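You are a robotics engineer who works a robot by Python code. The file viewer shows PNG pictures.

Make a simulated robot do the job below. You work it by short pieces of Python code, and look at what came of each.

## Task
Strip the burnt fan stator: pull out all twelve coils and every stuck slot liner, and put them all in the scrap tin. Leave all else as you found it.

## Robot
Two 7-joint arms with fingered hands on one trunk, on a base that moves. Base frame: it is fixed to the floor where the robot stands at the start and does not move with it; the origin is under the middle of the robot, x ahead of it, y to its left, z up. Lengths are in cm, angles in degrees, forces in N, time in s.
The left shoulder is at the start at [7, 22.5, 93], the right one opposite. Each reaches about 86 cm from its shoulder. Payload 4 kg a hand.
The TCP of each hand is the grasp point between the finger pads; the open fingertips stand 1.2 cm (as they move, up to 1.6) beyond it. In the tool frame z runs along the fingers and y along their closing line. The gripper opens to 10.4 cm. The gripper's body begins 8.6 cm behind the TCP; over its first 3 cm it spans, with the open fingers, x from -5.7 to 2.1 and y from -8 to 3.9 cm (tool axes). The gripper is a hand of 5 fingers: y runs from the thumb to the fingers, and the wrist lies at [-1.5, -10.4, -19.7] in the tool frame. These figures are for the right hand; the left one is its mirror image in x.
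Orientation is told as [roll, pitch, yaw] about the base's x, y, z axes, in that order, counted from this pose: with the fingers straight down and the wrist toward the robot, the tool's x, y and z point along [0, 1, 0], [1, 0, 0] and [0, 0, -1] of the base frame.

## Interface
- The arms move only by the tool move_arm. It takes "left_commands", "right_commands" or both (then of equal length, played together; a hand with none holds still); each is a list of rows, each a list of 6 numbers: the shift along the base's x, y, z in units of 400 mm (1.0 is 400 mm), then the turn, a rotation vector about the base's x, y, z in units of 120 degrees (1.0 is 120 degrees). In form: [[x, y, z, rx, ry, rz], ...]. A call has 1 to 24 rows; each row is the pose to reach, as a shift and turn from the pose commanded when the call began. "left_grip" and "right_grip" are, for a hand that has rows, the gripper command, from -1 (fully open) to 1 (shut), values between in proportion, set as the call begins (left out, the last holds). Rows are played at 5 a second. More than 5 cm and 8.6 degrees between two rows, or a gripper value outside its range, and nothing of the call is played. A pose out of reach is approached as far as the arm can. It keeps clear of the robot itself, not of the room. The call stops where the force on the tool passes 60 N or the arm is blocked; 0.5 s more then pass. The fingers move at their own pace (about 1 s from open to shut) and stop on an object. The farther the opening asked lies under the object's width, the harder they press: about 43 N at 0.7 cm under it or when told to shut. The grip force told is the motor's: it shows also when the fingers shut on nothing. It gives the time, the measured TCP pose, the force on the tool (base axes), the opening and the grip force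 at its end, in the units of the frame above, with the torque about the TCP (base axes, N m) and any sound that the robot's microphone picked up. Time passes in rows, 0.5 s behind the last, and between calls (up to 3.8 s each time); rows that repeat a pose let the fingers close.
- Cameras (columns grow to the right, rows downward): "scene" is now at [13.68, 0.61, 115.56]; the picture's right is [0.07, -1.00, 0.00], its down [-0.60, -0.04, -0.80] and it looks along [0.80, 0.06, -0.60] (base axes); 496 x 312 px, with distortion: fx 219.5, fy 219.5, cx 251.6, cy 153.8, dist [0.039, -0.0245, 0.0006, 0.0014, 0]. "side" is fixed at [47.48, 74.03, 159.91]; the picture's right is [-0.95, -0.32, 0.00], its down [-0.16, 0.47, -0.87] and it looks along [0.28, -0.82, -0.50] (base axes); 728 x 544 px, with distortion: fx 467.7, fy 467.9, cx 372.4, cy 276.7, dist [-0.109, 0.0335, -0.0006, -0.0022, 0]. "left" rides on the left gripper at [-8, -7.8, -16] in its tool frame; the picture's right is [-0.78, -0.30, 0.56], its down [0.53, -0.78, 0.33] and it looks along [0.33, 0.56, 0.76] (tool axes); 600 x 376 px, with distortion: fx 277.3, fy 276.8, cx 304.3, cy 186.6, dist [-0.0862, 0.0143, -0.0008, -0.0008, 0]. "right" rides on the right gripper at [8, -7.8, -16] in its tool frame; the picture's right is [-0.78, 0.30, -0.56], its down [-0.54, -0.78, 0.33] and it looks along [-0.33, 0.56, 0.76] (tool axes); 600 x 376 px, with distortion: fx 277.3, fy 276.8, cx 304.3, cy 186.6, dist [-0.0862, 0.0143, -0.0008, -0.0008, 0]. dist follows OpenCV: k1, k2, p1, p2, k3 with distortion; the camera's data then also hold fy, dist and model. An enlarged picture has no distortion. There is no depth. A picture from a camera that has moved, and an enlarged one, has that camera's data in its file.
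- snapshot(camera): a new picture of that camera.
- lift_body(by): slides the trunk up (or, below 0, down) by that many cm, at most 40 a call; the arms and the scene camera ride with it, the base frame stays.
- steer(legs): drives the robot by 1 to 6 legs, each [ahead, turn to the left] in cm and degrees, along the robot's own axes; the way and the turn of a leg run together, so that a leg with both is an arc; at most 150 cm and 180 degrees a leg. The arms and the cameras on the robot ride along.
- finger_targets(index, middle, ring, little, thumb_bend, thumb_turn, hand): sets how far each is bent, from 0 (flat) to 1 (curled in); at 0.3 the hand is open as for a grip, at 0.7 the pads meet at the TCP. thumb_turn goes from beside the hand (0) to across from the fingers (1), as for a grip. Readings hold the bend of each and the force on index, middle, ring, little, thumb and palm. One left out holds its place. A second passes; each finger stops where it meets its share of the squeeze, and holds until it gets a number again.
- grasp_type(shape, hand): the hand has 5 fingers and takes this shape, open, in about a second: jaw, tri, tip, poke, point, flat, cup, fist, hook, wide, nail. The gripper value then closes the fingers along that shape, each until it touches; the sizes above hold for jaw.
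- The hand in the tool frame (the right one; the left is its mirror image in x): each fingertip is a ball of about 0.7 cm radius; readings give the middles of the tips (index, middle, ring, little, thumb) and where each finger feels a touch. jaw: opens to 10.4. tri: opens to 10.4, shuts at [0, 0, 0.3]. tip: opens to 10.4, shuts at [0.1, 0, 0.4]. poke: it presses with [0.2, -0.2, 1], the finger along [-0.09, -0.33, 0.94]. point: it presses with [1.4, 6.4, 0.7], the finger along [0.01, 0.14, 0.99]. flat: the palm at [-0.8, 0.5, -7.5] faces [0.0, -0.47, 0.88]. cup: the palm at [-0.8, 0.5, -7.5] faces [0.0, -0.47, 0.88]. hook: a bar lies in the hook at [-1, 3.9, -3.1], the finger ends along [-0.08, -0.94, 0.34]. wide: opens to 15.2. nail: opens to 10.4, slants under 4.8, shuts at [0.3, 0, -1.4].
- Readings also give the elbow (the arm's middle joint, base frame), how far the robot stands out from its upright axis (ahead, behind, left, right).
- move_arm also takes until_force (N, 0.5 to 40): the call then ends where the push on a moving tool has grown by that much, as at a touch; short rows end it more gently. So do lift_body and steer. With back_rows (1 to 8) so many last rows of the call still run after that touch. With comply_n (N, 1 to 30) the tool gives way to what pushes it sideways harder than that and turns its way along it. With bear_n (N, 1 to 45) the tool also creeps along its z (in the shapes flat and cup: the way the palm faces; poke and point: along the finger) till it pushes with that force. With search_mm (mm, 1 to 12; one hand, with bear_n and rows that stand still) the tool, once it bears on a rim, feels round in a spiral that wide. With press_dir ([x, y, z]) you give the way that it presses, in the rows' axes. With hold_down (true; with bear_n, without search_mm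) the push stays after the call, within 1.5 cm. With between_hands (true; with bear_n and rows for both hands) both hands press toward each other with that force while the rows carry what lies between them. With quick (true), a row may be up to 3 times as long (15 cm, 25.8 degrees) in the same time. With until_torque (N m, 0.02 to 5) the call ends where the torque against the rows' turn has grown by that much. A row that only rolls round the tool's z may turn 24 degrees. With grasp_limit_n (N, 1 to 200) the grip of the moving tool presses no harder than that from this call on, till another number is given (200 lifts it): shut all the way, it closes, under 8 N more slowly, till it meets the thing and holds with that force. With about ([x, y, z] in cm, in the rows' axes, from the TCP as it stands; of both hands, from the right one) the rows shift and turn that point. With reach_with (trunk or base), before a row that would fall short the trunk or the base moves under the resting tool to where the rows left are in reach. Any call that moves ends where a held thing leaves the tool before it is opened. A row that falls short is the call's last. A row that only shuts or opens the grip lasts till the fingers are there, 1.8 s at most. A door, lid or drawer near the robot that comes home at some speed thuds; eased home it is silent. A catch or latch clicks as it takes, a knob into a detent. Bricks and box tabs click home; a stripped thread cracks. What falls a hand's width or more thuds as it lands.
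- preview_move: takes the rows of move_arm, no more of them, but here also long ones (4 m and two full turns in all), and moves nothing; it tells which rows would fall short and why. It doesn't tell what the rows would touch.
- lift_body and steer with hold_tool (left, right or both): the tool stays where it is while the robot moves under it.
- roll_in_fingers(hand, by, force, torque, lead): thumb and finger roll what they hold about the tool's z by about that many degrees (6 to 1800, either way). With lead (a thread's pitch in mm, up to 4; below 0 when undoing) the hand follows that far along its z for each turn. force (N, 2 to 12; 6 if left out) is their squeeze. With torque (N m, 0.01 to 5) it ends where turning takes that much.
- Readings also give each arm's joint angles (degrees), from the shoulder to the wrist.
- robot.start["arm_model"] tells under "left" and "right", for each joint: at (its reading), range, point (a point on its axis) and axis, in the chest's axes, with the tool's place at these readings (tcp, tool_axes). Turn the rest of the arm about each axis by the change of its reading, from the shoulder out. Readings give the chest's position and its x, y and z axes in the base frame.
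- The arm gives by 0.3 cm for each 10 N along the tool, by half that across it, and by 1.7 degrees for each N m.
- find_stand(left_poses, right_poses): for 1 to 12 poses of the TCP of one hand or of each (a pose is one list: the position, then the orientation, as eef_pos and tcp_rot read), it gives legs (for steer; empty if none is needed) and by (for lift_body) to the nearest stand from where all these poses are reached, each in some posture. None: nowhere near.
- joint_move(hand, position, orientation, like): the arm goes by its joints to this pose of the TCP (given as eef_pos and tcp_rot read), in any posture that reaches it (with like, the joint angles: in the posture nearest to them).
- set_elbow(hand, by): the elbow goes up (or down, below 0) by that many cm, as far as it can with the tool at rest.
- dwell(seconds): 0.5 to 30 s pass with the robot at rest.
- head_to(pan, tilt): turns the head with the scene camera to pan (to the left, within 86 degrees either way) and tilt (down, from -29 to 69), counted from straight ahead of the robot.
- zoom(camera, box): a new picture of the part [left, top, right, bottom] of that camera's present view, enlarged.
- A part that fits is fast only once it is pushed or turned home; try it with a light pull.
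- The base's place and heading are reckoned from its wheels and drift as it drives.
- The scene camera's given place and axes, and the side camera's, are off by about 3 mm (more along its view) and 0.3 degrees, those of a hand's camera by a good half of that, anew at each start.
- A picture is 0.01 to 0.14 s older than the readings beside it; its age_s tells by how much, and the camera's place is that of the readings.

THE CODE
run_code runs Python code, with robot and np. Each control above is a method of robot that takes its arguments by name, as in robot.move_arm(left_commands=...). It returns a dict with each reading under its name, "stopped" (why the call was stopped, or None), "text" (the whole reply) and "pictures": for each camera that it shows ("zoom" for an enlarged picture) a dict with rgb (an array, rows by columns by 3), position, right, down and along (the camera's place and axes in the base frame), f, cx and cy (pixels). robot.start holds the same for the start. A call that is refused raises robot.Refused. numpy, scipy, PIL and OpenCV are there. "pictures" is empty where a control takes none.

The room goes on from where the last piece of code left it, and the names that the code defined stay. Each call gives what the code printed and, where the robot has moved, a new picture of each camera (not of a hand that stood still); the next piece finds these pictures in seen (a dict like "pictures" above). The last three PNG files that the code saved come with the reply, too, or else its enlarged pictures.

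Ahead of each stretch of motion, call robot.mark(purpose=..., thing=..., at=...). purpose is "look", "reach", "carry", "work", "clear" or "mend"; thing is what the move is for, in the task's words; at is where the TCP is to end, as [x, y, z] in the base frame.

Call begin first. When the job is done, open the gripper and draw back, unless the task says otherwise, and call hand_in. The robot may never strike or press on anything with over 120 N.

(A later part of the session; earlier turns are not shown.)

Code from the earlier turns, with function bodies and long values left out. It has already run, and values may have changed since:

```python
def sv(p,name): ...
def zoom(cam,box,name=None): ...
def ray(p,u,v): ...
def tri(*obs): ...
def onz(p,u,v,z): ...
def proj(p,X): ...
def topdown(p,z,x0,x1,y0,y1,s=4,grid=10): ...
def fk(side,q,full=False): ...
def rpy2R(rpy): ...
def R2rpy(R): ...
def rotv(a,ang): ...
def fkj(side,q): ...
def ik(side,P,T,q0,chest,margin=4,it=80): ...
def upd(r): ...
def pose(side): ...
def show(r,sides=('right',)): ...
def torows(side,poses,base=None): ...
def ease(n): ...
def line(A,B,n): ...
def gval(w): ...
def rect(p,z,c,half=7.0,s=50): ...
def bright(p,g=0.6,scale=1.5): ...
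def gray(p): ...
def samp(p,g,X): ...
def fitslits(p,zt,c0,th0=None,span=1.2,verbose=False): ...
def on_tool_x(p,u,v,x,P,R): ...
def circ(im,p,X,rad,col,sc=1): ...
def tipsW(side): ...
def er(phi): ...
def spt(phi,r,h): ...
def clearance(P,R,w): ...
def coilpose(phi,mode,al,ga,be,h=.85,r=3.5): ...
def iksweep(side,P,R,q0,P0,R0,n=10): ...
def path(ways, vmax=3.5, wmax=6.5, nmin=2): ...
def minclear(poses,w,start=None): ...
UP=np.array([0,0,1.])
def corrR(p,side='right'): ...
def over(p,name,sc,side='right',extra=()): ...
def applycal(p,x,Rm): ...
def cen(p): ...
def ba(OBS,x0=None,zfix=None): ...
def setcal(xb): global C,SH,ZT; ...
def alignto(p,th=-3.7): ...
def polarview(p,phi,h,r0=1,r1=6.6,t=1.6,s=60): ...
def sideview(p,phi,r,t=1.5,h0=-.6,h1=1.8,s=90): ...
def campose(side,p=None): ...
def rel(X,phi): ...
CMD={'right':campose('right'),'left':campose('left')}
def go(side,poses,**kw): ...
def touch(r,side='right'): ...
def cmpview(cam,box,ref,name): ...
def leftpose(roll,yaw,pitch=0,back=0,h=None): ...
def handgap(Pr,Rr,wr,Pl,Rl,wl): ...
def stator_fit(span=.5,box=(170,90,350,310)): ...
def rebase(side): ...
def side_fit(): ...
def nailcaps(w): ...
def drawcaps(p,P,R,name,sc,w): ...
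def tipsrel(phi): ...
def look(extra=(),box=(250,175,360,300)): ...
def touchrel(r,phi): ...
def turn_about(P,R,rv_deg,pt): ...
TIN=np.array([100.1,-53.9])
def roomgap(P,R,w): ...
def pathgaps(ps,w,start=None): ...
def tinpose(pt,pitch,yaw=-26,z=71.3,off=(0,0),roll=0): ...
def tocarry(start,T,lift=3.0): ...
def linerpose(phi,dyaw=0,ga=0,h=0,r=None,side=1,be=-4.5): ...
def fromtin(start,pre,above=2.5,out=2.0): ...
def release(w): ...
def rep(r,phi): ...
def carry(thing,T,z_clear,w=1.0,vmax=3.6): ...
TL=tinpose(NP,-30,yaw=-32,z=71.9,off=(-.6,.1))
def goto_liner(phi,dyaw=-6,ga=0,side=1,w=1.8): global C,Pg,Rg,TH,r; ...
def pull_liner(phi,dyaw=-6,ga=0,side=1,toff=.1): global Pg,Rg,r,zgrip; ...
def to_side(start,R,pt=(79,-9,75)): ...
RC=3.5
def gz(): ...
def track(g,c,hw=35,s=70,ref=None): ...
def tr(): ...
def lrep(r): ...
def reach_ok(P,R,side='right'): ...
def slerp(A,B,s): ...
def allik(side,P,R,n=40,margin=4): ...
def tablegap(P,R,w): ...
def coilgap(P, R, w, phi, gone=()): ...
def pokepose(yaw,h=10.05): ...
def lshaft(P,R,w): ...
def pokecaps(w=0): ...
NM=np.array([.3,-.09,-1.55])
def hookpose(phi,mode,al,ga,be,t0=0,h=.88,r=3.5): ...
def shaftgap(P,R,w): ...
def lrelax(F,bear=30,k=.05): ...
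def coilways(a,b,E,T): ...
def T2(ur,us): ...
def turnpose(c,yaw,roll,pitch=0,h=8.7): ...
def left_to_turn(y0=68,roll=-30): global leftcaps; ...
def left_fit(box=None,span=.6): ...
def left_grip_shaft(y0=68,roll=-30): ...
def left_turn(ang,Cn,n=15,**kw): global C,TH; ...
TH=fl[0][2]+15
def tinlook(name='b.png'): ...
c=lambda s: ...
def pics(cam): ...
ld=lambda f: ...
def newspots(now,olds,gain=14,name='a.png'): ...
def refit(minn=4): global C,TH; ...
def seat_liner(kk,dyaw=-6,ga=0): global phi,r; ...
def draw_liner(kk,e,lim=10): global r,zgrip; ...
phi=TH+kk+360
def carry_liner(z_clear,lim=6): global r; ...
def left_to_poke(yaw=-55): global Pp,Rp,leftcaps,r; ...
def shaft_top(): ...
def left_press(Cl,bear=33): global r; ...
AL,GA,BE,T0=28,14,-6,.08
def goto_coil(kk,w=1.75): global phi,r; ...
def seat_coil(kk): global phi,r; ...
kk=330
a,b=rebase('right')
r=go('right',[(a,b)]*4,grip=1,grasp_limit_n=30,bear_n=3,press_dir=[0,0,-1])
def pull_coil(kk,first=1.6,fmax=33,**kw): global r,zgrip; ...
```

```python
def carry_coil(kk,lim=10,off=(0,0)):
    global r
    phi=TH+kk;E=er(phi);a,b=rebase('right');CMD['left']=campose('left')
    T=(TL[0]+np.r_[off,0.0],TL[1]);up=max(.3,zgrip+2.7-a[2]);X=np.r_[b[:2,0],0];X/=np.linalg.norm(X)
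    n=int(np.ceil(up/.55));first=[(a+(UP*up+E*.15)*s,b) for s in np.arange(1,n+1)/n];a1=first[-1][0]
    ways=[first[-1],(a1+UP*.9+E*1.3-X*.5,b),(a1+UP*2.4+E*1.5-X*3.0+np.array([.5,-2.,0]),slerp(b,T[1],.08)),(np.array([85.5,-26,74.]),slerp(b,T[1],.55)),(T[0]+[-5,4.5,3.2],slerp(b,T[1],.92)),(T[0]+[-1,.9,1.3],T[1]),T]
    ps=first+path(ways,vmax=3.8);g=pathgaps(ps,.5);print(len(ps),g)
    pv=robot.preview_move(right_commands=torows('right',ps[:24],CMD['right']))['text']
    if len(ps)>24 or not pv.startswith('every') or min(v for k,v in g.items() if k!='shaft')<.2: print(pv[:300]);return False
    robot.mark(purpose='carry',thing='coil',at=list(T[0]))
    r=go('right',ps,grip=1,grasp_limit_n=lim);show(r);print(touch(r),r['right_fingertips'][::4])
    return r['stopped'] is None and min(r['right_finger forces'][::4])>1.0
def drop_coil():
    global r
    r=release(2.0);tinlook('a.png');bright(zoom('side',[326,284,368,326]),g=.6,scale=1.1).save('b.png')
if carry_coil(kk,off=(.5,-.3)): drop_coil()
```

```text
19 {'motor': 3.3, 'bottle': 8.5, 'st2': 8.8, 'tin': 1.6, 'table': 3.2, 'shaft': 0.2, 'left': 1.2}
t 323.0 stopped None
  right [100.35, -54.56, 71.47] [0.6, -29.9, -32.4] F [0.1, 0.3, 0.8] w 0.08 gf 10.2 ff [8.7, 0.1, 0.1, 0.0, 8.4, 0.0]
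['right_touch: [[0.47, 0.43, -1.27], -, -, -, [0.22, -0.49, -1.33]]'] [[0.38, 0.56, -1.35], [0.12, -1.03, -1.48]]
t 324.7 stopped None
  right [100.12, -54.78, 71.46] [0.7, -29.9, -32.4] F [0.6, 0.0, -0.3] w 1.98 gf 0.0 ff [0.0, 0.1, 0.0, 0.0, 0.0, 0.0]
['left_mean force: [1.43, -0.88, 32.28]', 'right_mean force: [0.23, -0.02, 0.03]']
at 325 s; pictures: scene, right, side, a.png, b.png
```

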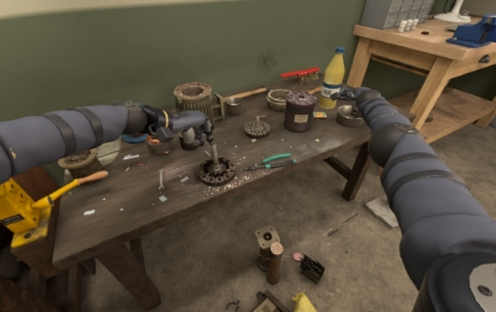

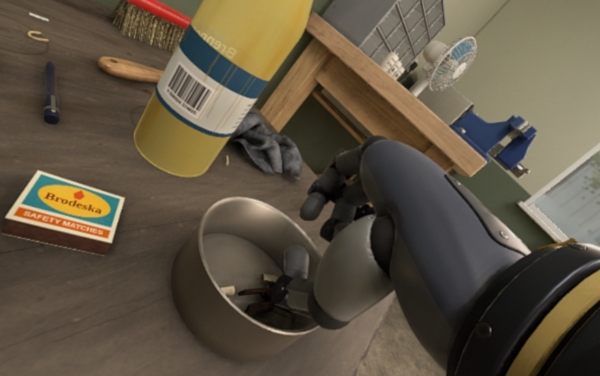

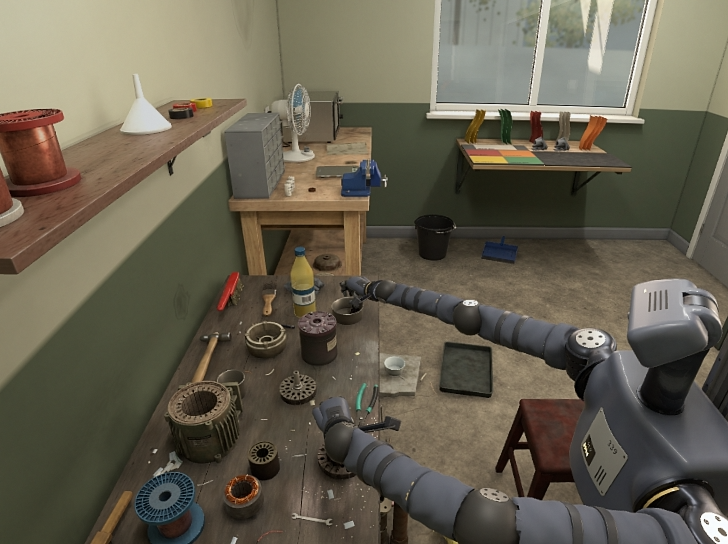

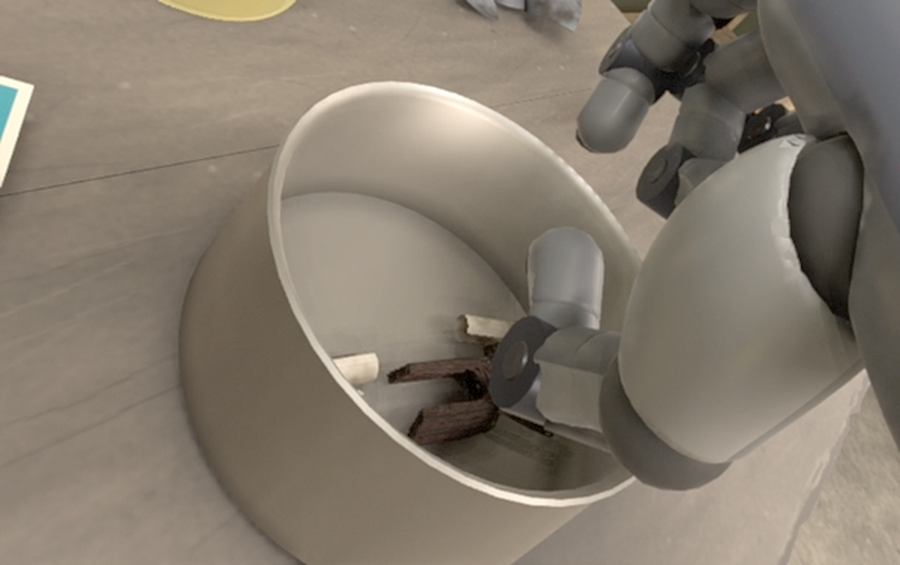

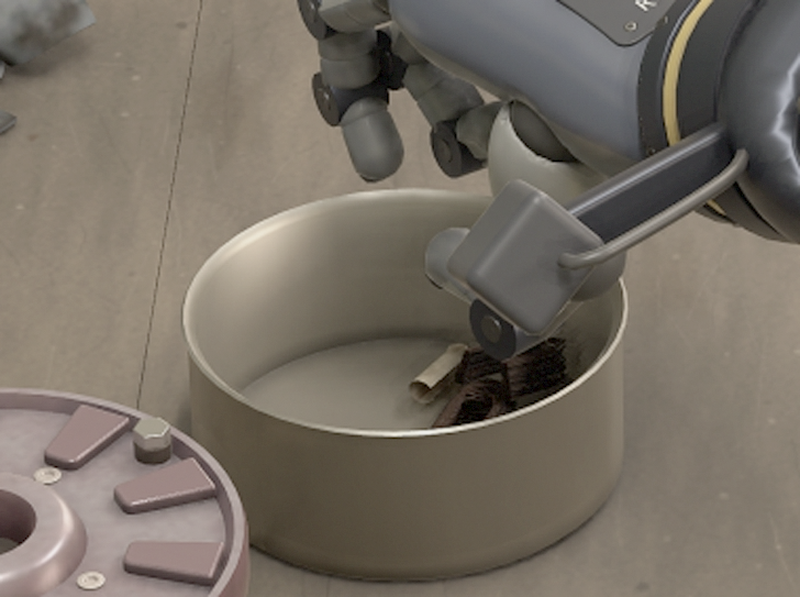

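```python
T0=.15
def close_coil(kk,e,lim=30):
    global r
    phi=TH+kk
    if np.hypot(*r['left_wrist_force'][:2])>7: r=lrelax(r['left_wrist_force'],bear=33,k=.05)
    a,b=rebase('right');d=er(phi)*e[0]+er(phi+90)*e[1]
    robot.mark(purpose='work',thing='coil',at=list(a+UP*2.5))
    if abs(e[1])>.12 or abs(e[0])>.3:
        r=go('right',[(a+d*.6+UP*.2,b),(a+d+UP*.05,b)]);a,b=CMD['right']
    r=go('right',[(a,b)]*4,grip=1,grasp_limit_n=lim,bear_n=3,press_dir=[0,0,-1]);rep(r,phi);print(r['right_fingertips'][::4],touch(r))
    return np.array(tipsrel(phi)),np.array(touchrel(r,phi))
kk=300
if goto_coil(kk):
    e=seat_coil(kk);tp,tc=close_coil(kk,e)
    look([spt(phi,RC,1.15)],box=(235,170,365,300))
```

```text
18 {'motor': 5.1, 'bottle': 8.8, 'st2': 10.3, 'tin': 1.2, 'table': 1.9, 'shaft': 0.2, 'left': 1.3}
(array([ 79.239,   4.006, -99.067]), 8, 0.005)
t 329.6 tcp [76.42, 1.95, 67.62] F(r,t,z) [0.5, -0.2, 0.9] w 1.86 gf 0.1 ff [0.1, 0.0] tips [[2.04, 0.69, 2.51], [5.0, -0.74, 2.18]] touch None [] 
left [1.4, -2.1, 31.8] [-0.17, 0.37, 0.4]
(array([ 79.206,   3.968, -98.967]), 9, 0.004)
t 330.7 tcp [76.63, 1.78, 66.06] F(r,t,z) [1.8, 0.6, 6.1] w 1.75 gf 0.0 ff [0.1, 5.8] tips [[2.04, 0.92, 0.97], [4.86, -0.39, 0.82]] touch [[5.11, -0.45, 0.09]] [] 
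err [ 0.05 -0.12]
t 332.2 tcp [76.61, 1.81, 66.11] F(r,t,z) [0.2, 0.1, 3.2] w 0.66 gf 29.9 ff [24.3, 24.6] tips [[2.52, 0.49, 0.73], [4.64, -0.36, 0.65]] touch [[2.99, 0.54, 0.15], [4.03, -0.76, 0.21]] [] 
[[0.35, 1.07, -1.32], [0.18, -1.2, -1.53]] ['left_mean force: [1.41, -0.55, 32.92]', 'right_mean force: [-0.11, -0.24, 3.21]', 'right_touch: [[-0.03, 0.61, -0.86], -, -, -, [0.69, -0.89, -0.92]]']
at 332 s; pictures: scene, right, side, a.png
```

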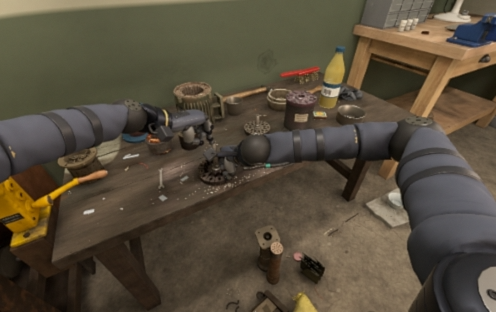

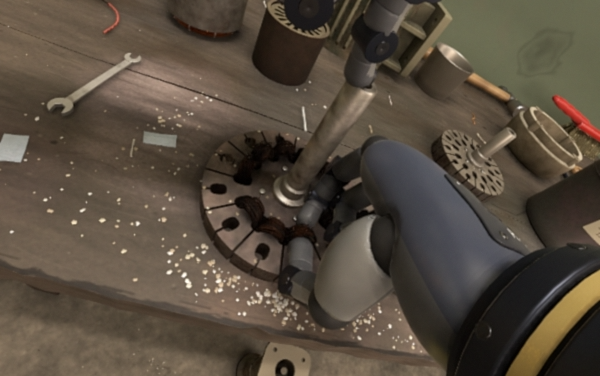

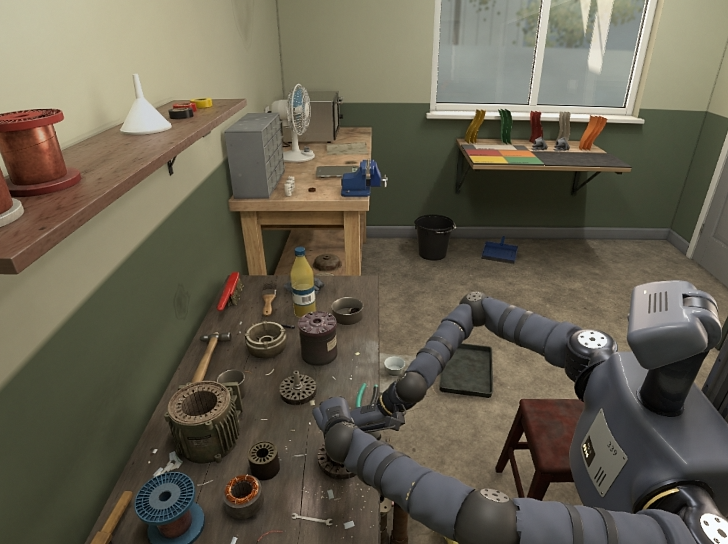

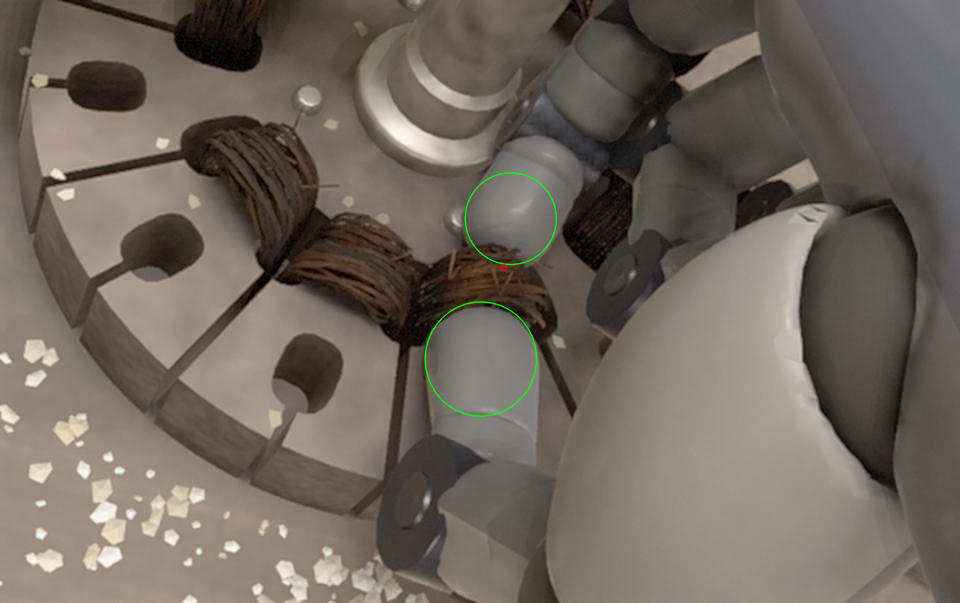

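```python
T_=er(phi+90);a,b=rebase('right')
r=go('right',[(a+T_*.25,b),(a+T_*.5,b),(a+T_*.6,b)],grip=1,grasp_limit_n=10);rep(r,phi);print(r['right_fingertips'][::4],touch(r)[-1:])
r=go('right',[(a+T_*.2,b),(a-T_*.2,b),(a-T_*.45,b)]);rep(r,phi);print(r['right_fingertips'][::4],touch(r)[-1:])
look([spt(phi,RC,1.15)],box=(235,170,365,300))
```

```text
t 333.3 tcp [76.65, 1.86, 66.2] F(r,t,z) [-0.9, -8.7, 4.4] w 0.67 gf 9.7 ff [15.1, 14.2] tips [[2.52, 0.47, 0.85], [4.62, -0.34, 0.86]] touch [[3.01, 0.5, 0.26], [3.97, -0.74, 0.18]] [] 
[[0.3, 0.97, -1.3], [0.13, -1.26, -1.59]] ['right_touch: [[-0.08, 0.48, -0.83], -, -, -, [0.59, -0.93, -0.74]]']
t 334.2 tcp [76.59, 1.82, 66.23] F(r,t,z) [-1.6, 5.8, 4.4] w 0.72 gf 10.3 ff [10.4, 8.9] tips [[2.44, 0.58, 0.7], [4.58, -0.24, 0.79]] touch [[3.05, 0.57, 0.1], [3.88, -0.68, 0.19]] [] 
[[0.26, 1.08, -1.24], [0.08, -1.17, -1.62]] ['right_touch: [[-0.13, 0.48, -0.78], -, -, -, [0.62, -0.82, -0.83]]']
at 334 s; pictures: scene, side, a.png
```

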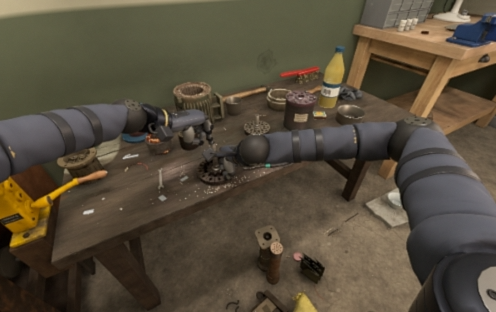

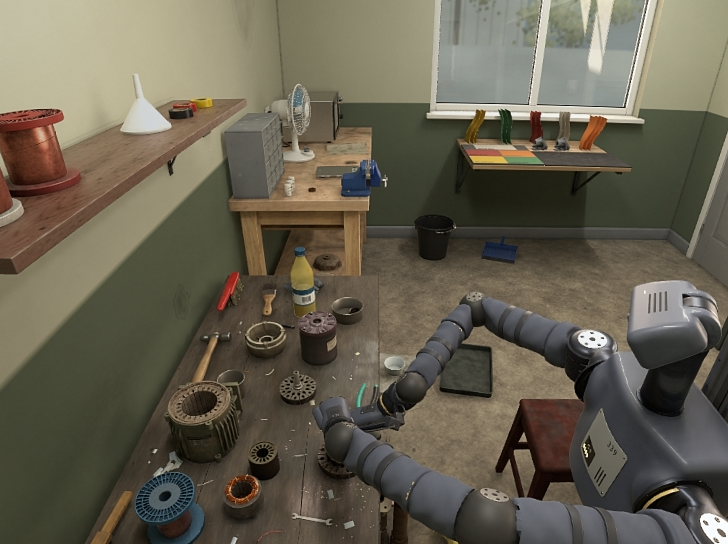

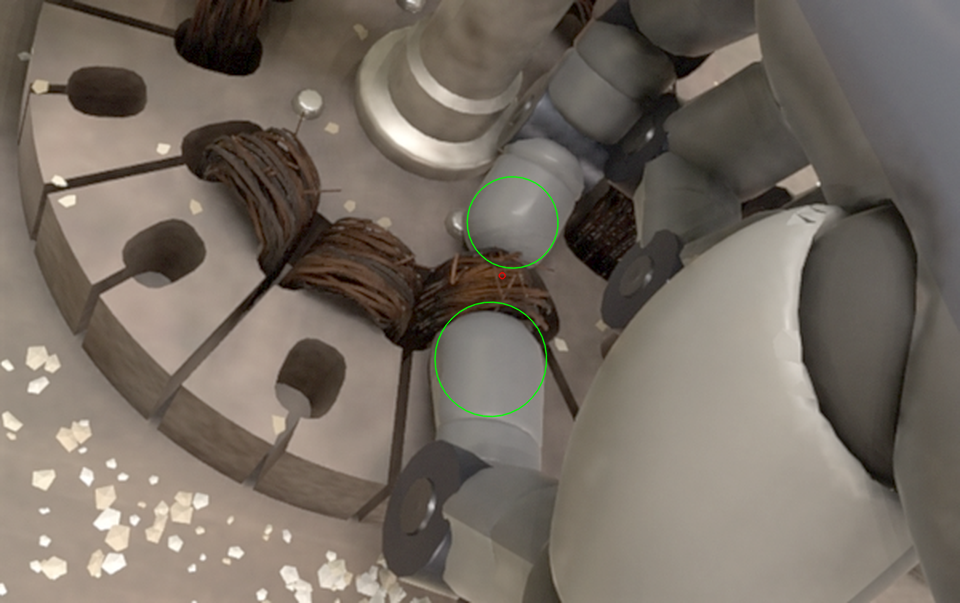

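```python
a,b=CMD['right']
robot.mark(purpose='mend',thing='coil',at=list(a))
r=go('right',[(a+T_*.15+UP*.2,b),(a+T_*.25+UP*.3,b),(a+T_*.25+UP*.3,b)],grip=gval(1.3));print(refit());phi=TH+kk;rep(r,phi)
look([spt(phi,RC,1.15)],box=(235,170,365,300))
```

```text
(array([ 79.048,   3.95 , -98.917]), 9, 0.004)
t 335.3 tcp [76.54, 1.97, 66.13] F(r,t,z) [-0.5, -0.5, 0.3] w 1.31 gf 0.0 ff [0.0, 0.7] tips [[2.18, 0.54, 0.98], [4.79, -0.65, 0.82]] touch [[5.0, -0.35, -0.07]] []
at 335 s; pictures: scene, right, side, a.png
```

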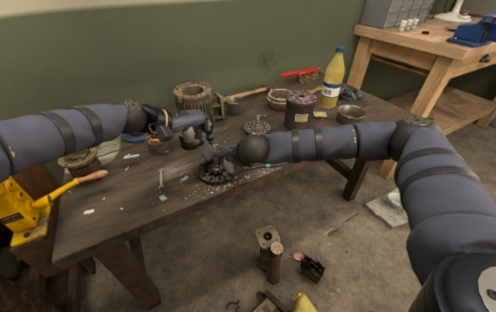

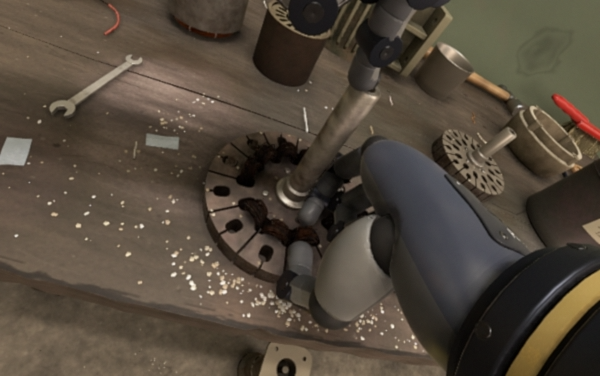

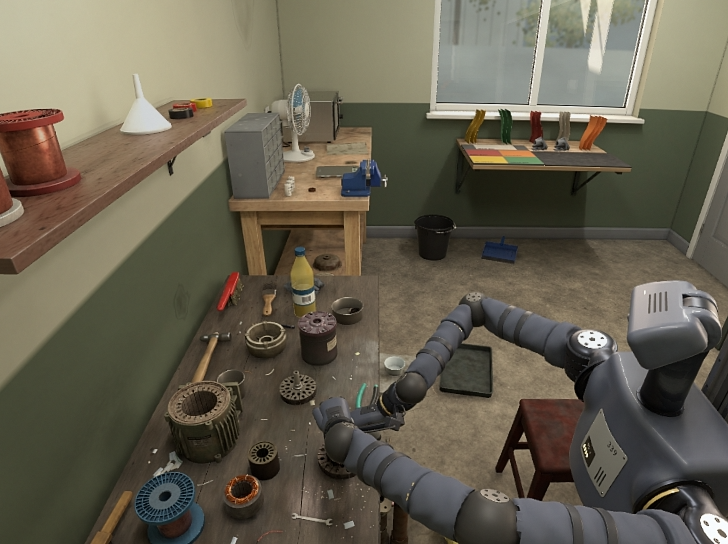

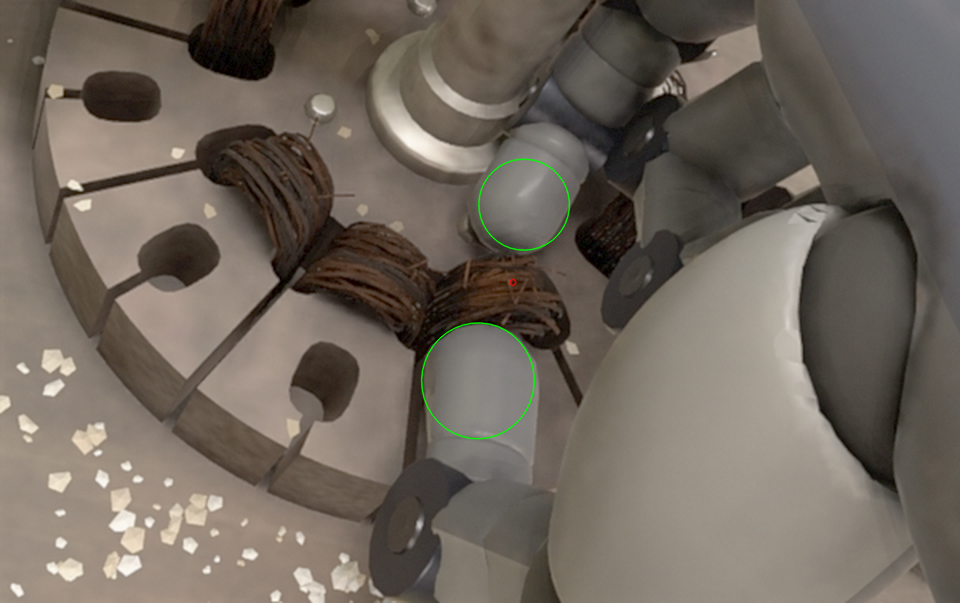

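```python
import inspect
T0=0.03
tp,tc=close_coil(kk,np.zeros(2));print(tp,tc)
```

```text
t 337.1 tcp [76.33, 1.99, 66.24] F(r,t,z) [2.3, -2.3, 3.5] w 0.48 gf 30.1 ff [25.1, 29.0] tips [[2.51, 0.11, 1.01], [4.45, -0.55, 0.93]] touch [[2.85, 0.02, 0.99], [3.68, -0.79, 0.34]] [] 
[[0.36, 0.83, -1.42], [0.09, -1.19, -1.61]] ['left_mean force: [1.62, -1.03, 32.01]', 'right_mean force: [-3.22, 0.48, 3.46]', 'right_touch: [[0.29, 0.49, -1.45], -, -, -, [0.49, -0.68, -0.85]]']
[[ 2.51  0.11  1.01]
 [ 4.45 -0.55  0.93]] [[ 2.85  0.02  0.99]
 [ 3.68 -0.79  0.34]]
at 337 s; pictures: scene, right, side
```

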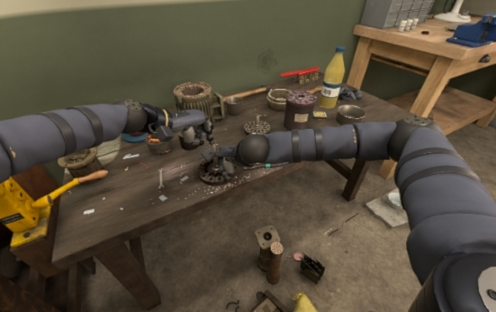

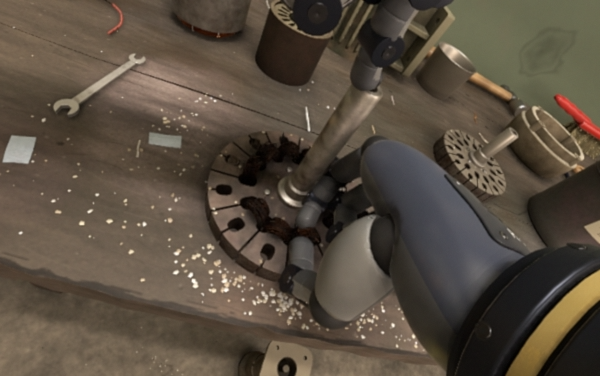

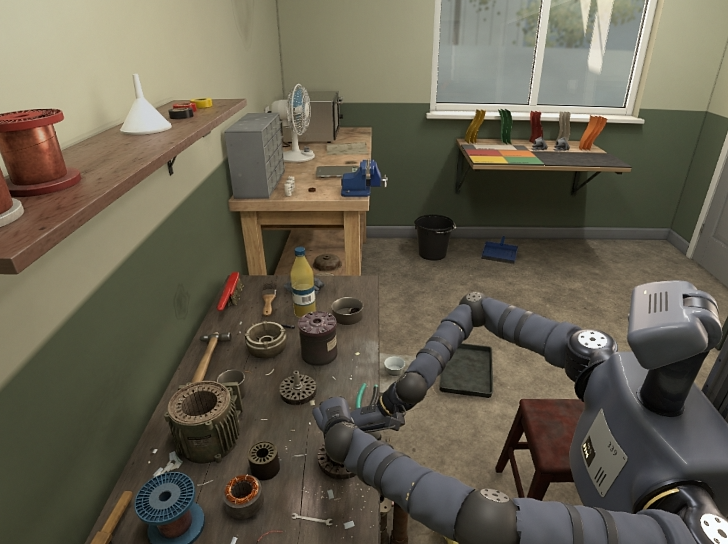

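```python
ok=pull_coil(kk);print(ok)
```

```text
t 338.5 tcp [76.25, 2.04, 66.69] F(r,t,z) [-5.1, -2.0, -16.8] w 0.02 gf 30.1 ff [24.8, 19.3] tips [[2.48, 0.13, 1.17], [4.33, -0.43, 1.11]] touch [[2.82, -0.02, 1.25], [3.77, -0.75, 0.65]] [] 
t 339.4 tcp [76.23, 2.04, 66.74] F(r,t,z) [-5.6, -3.0, -19.5] w 0.02 gf 29.7 ff [28.3, 18.4] tips [[2.47, -0.01, 1.36], [4.32, -0.57, 1.31]] touch [[2.8, -0.09, 1.28], [3.7, -0.9, 0.68]] [] 
     [[0.41, 0.85, -1.23], [0.09, -1.05, -1.42]] [-0.4, -2.4, 34.7]
t 340.0 tcp [76.28, 2.1, 66.79] F(r,t,z) [-7.5, -2.2, -25.1] w 0.02 gf 29.6 ff [30.2, 21.3] tips [[2.44, 0.03, 1.34], [4.36, -0.51, 1.3]] touch [[2.83, -0.05, 1.23], [3.7, -0.81, 0.73]] [] 
     [[0.46, 0.89, -1.21], [0.09, -1.05, -1.42]] [-3.3, -1.7, 35.3]
t 340.9 tcp [76.53, 2.01, 68.98] F(r,t,z) [-0.2, -0.3, 0.7] w 0.23 gf 30.4 ff [28.2, 26.2] tips [[2.66, 0.1, 3.63], [4.35, -0.45, 3.67]] touch [[3.05, -0.15, 3.6], [3.91, -0.4, 3.5]] ['heard: pop'] 
     [[0.41, 0.74, -1.36], [0.17, -1.0, -1.65]] [-0.1, 0.3, 31.5]
rise 2.67 [[0.41, 0.74, -1.36], [0.17, -1.0, -1.65]] ['right_touch: [[0.45, 0.28, -1.37], -, -, -, [0.27, -0.61, -1.41]]', 'heard: pop']
True
at 341 s; pictures: scene, right, side, a.png, b.png
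```

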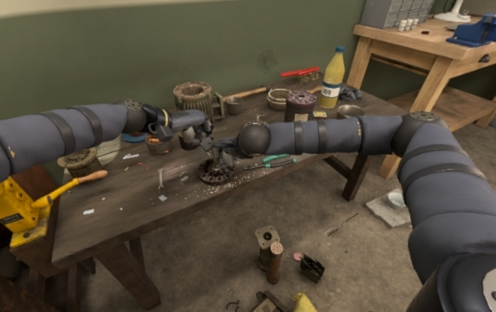

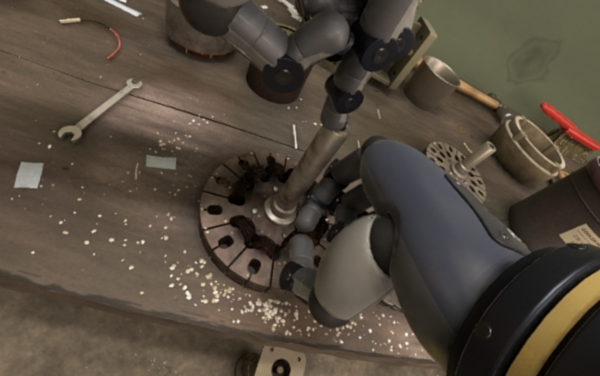

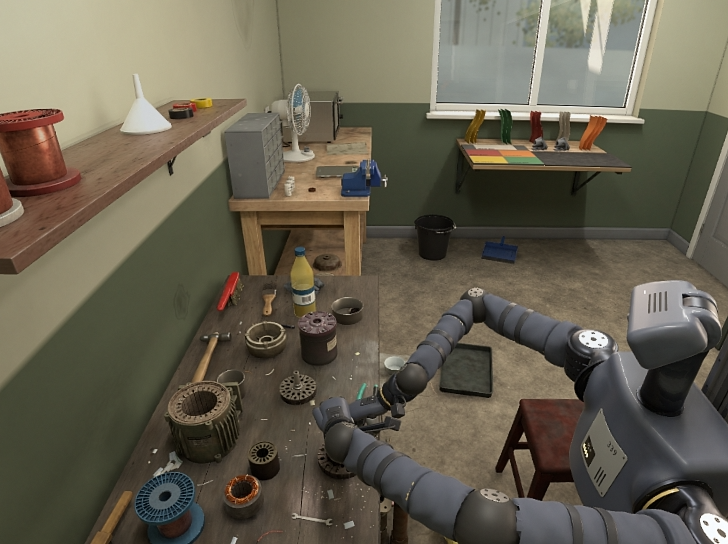

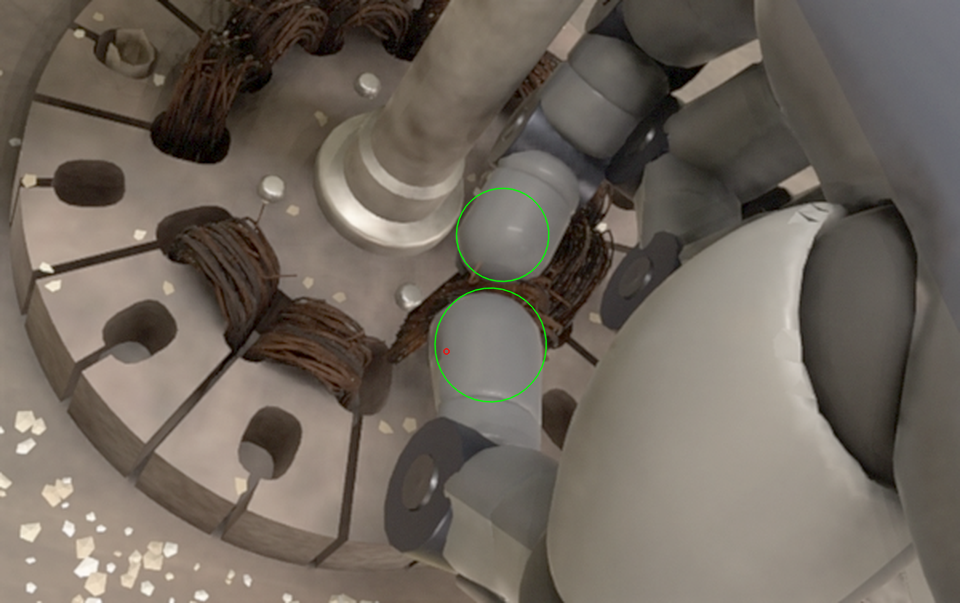

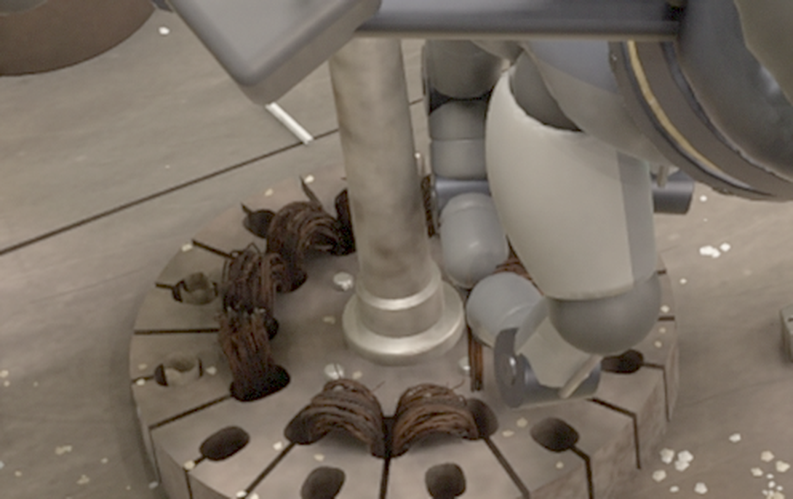

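```python
ok=carry_coil(kk,lim=10,off=(1.0,-.6));print(ok)
if ok: drop_coil()
```

```text
19 {'motor': 3.3, 'bottle': 8.2, 'st2': 10.5, 'tin': 1.9, 'table': 3.6, 'shaft': -0.1, 'left': 1.0}
right hand would fall short: row 19 (row 19: the arm is stretched; short by 0.8 cm and 0.0 degrees; the last pose is in reach with the trunk moved by -5.0 cm; with reach_with the robot looks for a place from which the rows are in reach)
right fingertips at the last pose, as now bent (base frame): [[
False
at 341 s; pictures: scene, side
```

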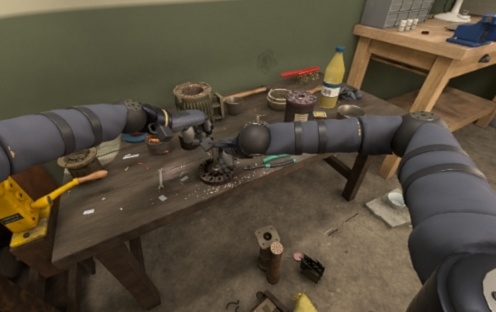

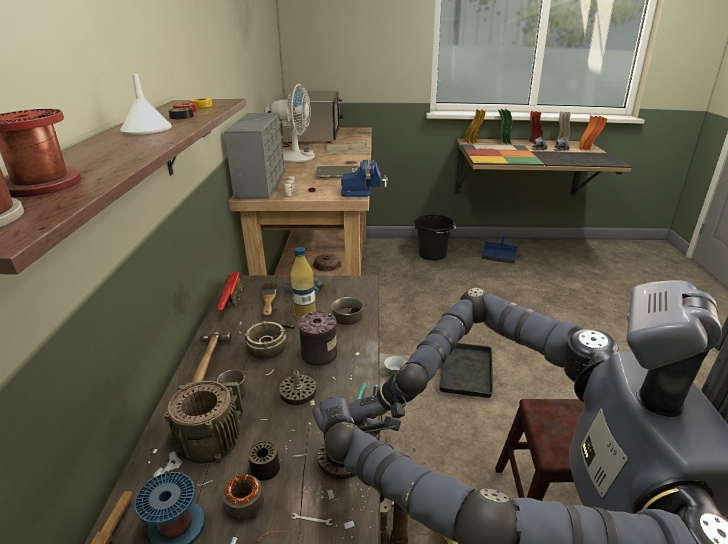

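```python
print(TL[0],TL[0]+TL[1]@NM,TIN)
ok=carry_coil(kk,lim=10,off=(0.6,0.5));print(ok)
if ok: drop_coil()
```

```text
[ 99.65987399 -54.25365388  71.30878222] [ 99.09551369 -53.5472489   72.60612159] [100.1 -53.9]
19 {'motor': 3.2, 'bottle': 8.2, 'st2': 10.5, 'tin': 1.3, 'table': 3.6, 'shaft': -0.1, 'left': 1.0}
t 345.9 stopped None
  right [100.33, -53.78, 71.02] [0.4, -30.1, -31.9] F [-0.2, 0.7, -0.6] w 0.35 gf 10.3 ff [7.7, 0.1, 0.0, 0.0, 7.6, 0.0]
['right_touch: [[0.31, 0.2, -1.34], -, -, -, [0.33, -0.64, -1.48]]'] [[0.41, 0.74, -1.36], [0.1, -1.01, -1.63]]
True
t 347.2 stopped None
  right [100.33, -53.79, 71.04] [0.4, -30.0, -32.1] F [-0.7, 0.1, 0.4] w 2.03 gf 0.1 ff [0.0, 0.0, 0.1, 0.1, 0.0, 0.0]
['left_mean force: [1.69, -1.34, 31.81]', 'right_mean force: [-0.06, -0.12, -0.01]']
at 347 s; pictures: scene, right, side, a.png, b.png
```

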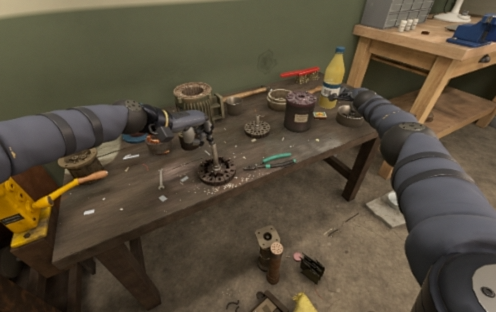

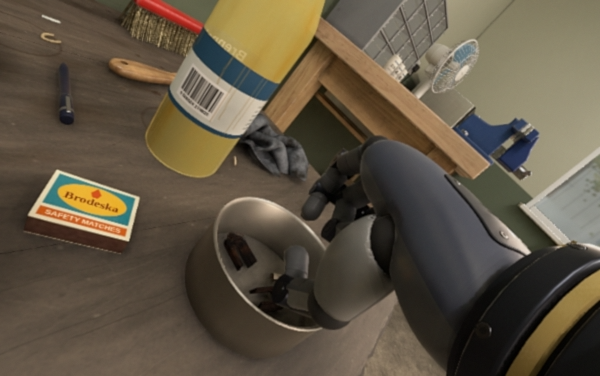

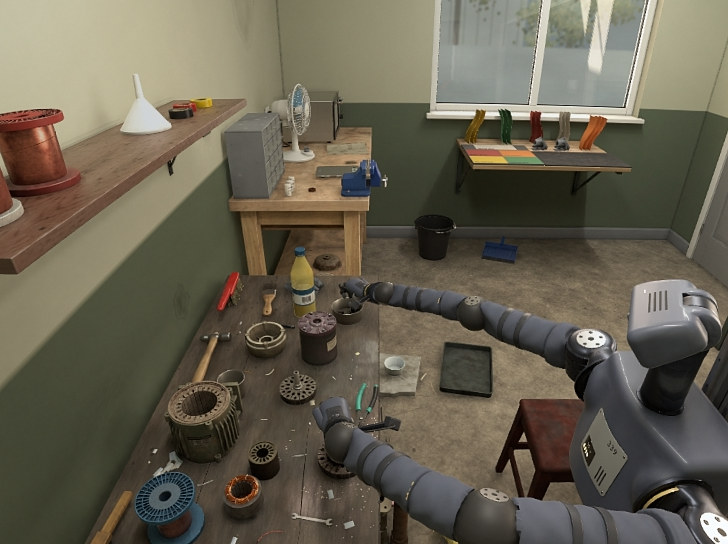

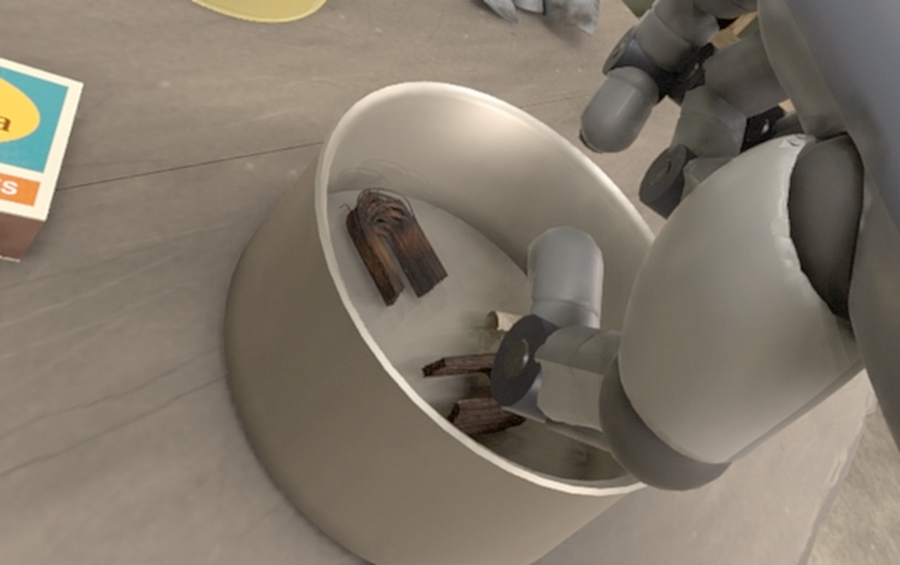

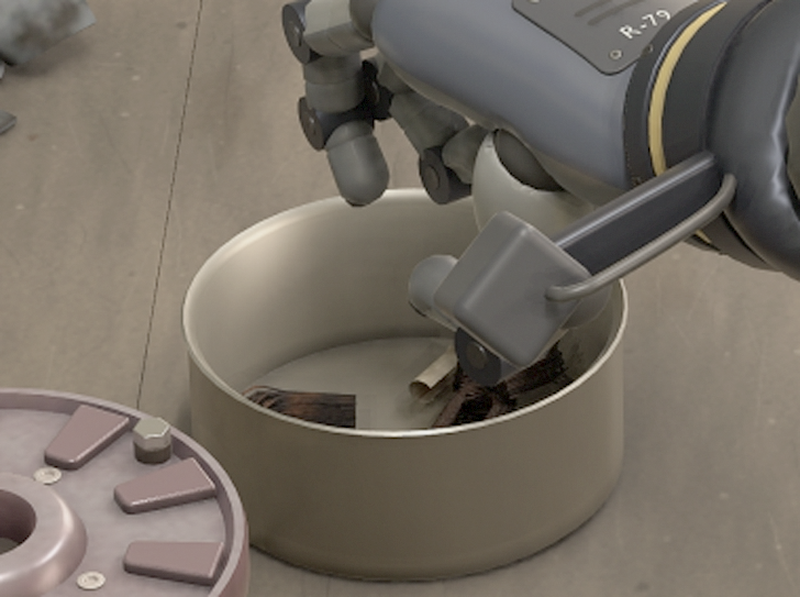

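```python
kk=270
ok=goto_coil(kk);print(ok)
if ok: e=seat_coil(kk)
```

```text
18 {'motor': 5.2, 'bottle': 8.6, 'st2': 12.7, 'tin': 0.9, 'table': 1.9, 'shaft': 0.1, 'left': 1.3}
(array([ 79.234,   3.997, -98.77 ]), 7, 0.004)
t 352.3 tcp [75.98, 3.42, 67.45] F(r,t,z) [0.1, 0.7, 0.5] w 1.68 gf 0.1 ff [0.0, 0.1] tips [[1.97, 0.99, 2.07], [4.82, -0.56, 1.89]] touch None [] 
left [0.9, -1.2, 32.3] [-0.14, 0.41, 0.4]
True
(array([ 79.141,   4.154, -98.583]), 8, 0.004)
t 353.3 tcp [75.81, 3.53, 66.35] F(r,t,z) [1.4, 0.8, 3.9] w 1.67 gf 0.1 ff [0.0, 5.3] tips [[2.01, 0.82, 0.86], [4.84, -0.71, 0.72]] touch [[5.05, -0.52, -0.2]] [] 
err [ 0.08 -0.02]
at 353 s; pictures: scene, right, side, a.png
```

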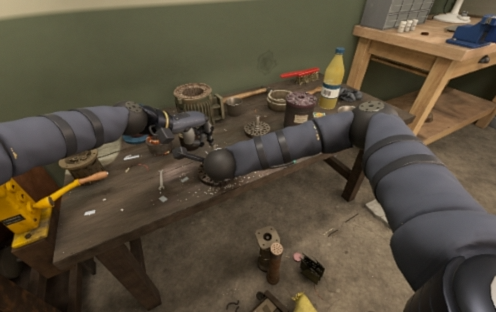

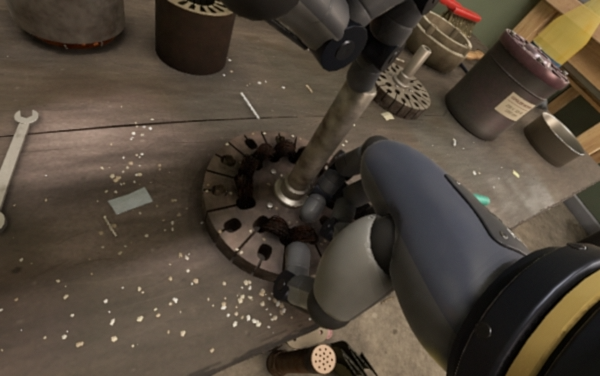

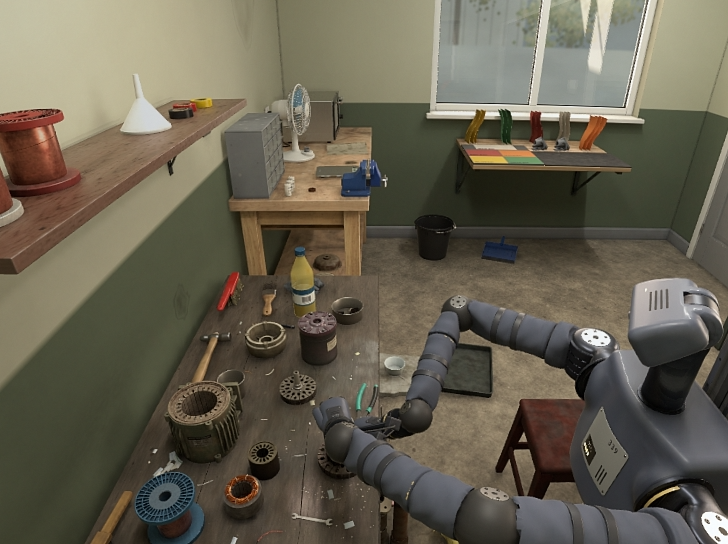

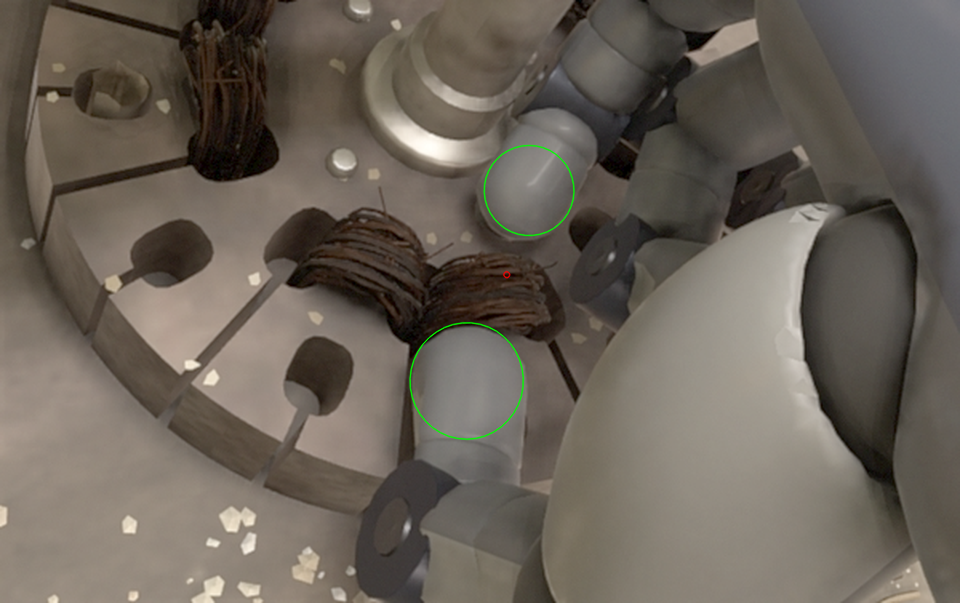

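```python
tp,tc=close_coil(kk,e);print(tp,tc)
```

```text
t 354.8 tcp [75.74, 3.73, 66.13] F(r,t,z) [0.7, -2.3, 3.2] w 0.56 gf 30.8 ff [26.4, 27.6] tips [[2.61, 0.22, 1.07], [4.47, -0.45, 1.11]] touch [[2.9, 0.22, 1.14], [3.89, -0.78, 0.54]] [] 
[[0.37, 0.89, -1.37], [0.16, -1.05, -1.66]] ['left_mean force: [1.49, -1.38, 31.5]', 'right_mean force: [-0.94, 2.22, 3.25]', 'right_touch: [[0.26, 0.64, -1.5], -, -, -, [0.56, -0.75, -0.94]]']
[[ 2.61  0.22  1.07]
 [ 4.47 -0.45  1.11]] [[ 2.9   0.22  1.14]
 [ 3.89 -0.78  0.54]]
at 355 s; pictures: scene, right, side
```

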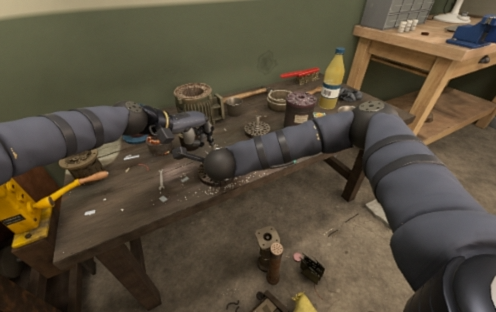

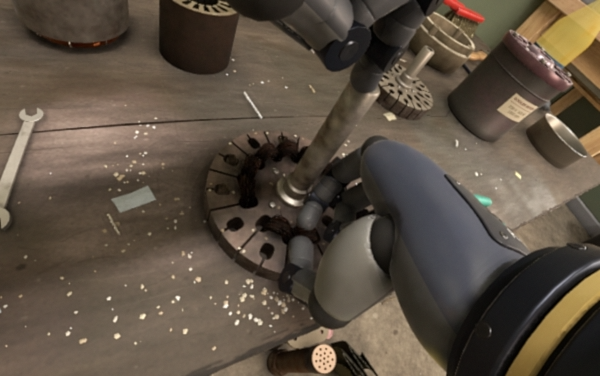

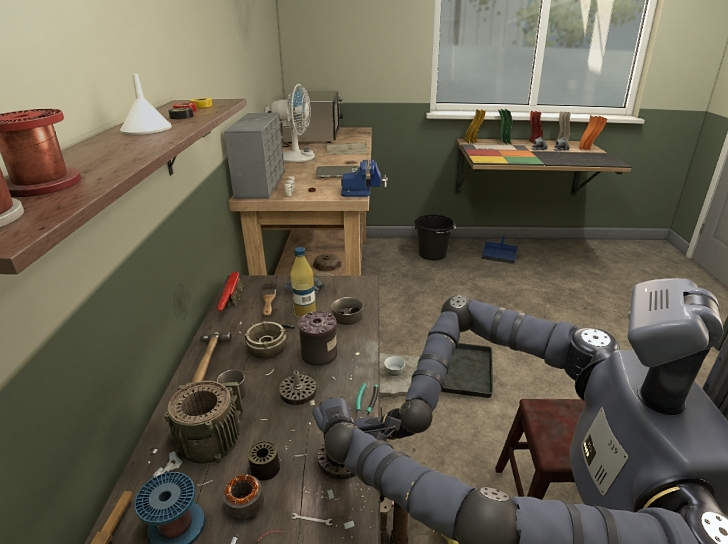

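```python
ok=pull_coil(kk,first=2.0);print(ok)
```

```text
t 356.1 tcp [75.78, 3.5, 66.53] F(r,t,z) [-6.8, -6.4, -24.2] w 0.0 gf 30.2 ff [31.3, 20.3] tips [[2.64, 0.45, 1.26], [4.49, -0.27, 1.18]] touch [[2.91, 0.2, 1.06], [3.76, -0.53, 0.7]] [] 
t 357.1 tcp [75.8, 3.31, 68.46] F(r,t,z) [-0.6, -0.7, -0.4] w 0.0 gf 13.4 ff [17.1, 14.6] tips [[2.73, 0.41, 3.06], [4.46, -0.16, 2.9]] touch [[3.05, 0.22, 2.97], [3.94, -0.08, 2.97]] ['heard: pop'] 
     [[0.43, 0.68, -1.29], [0.13, -1.12, -1.39]] [0.5, -1.2, 32.9]
rise 2.08 [[0.43, 0.68, -1.29], [0.13, -1.12, -1.39]] ['right_touch: [[0.43, 0.3, -1.23], -, -, -, [0.3, -0.62, -1.36]]', 'heard: pop']
True
at 357 s; pictures: scene, right, side, a.png, b.png
```

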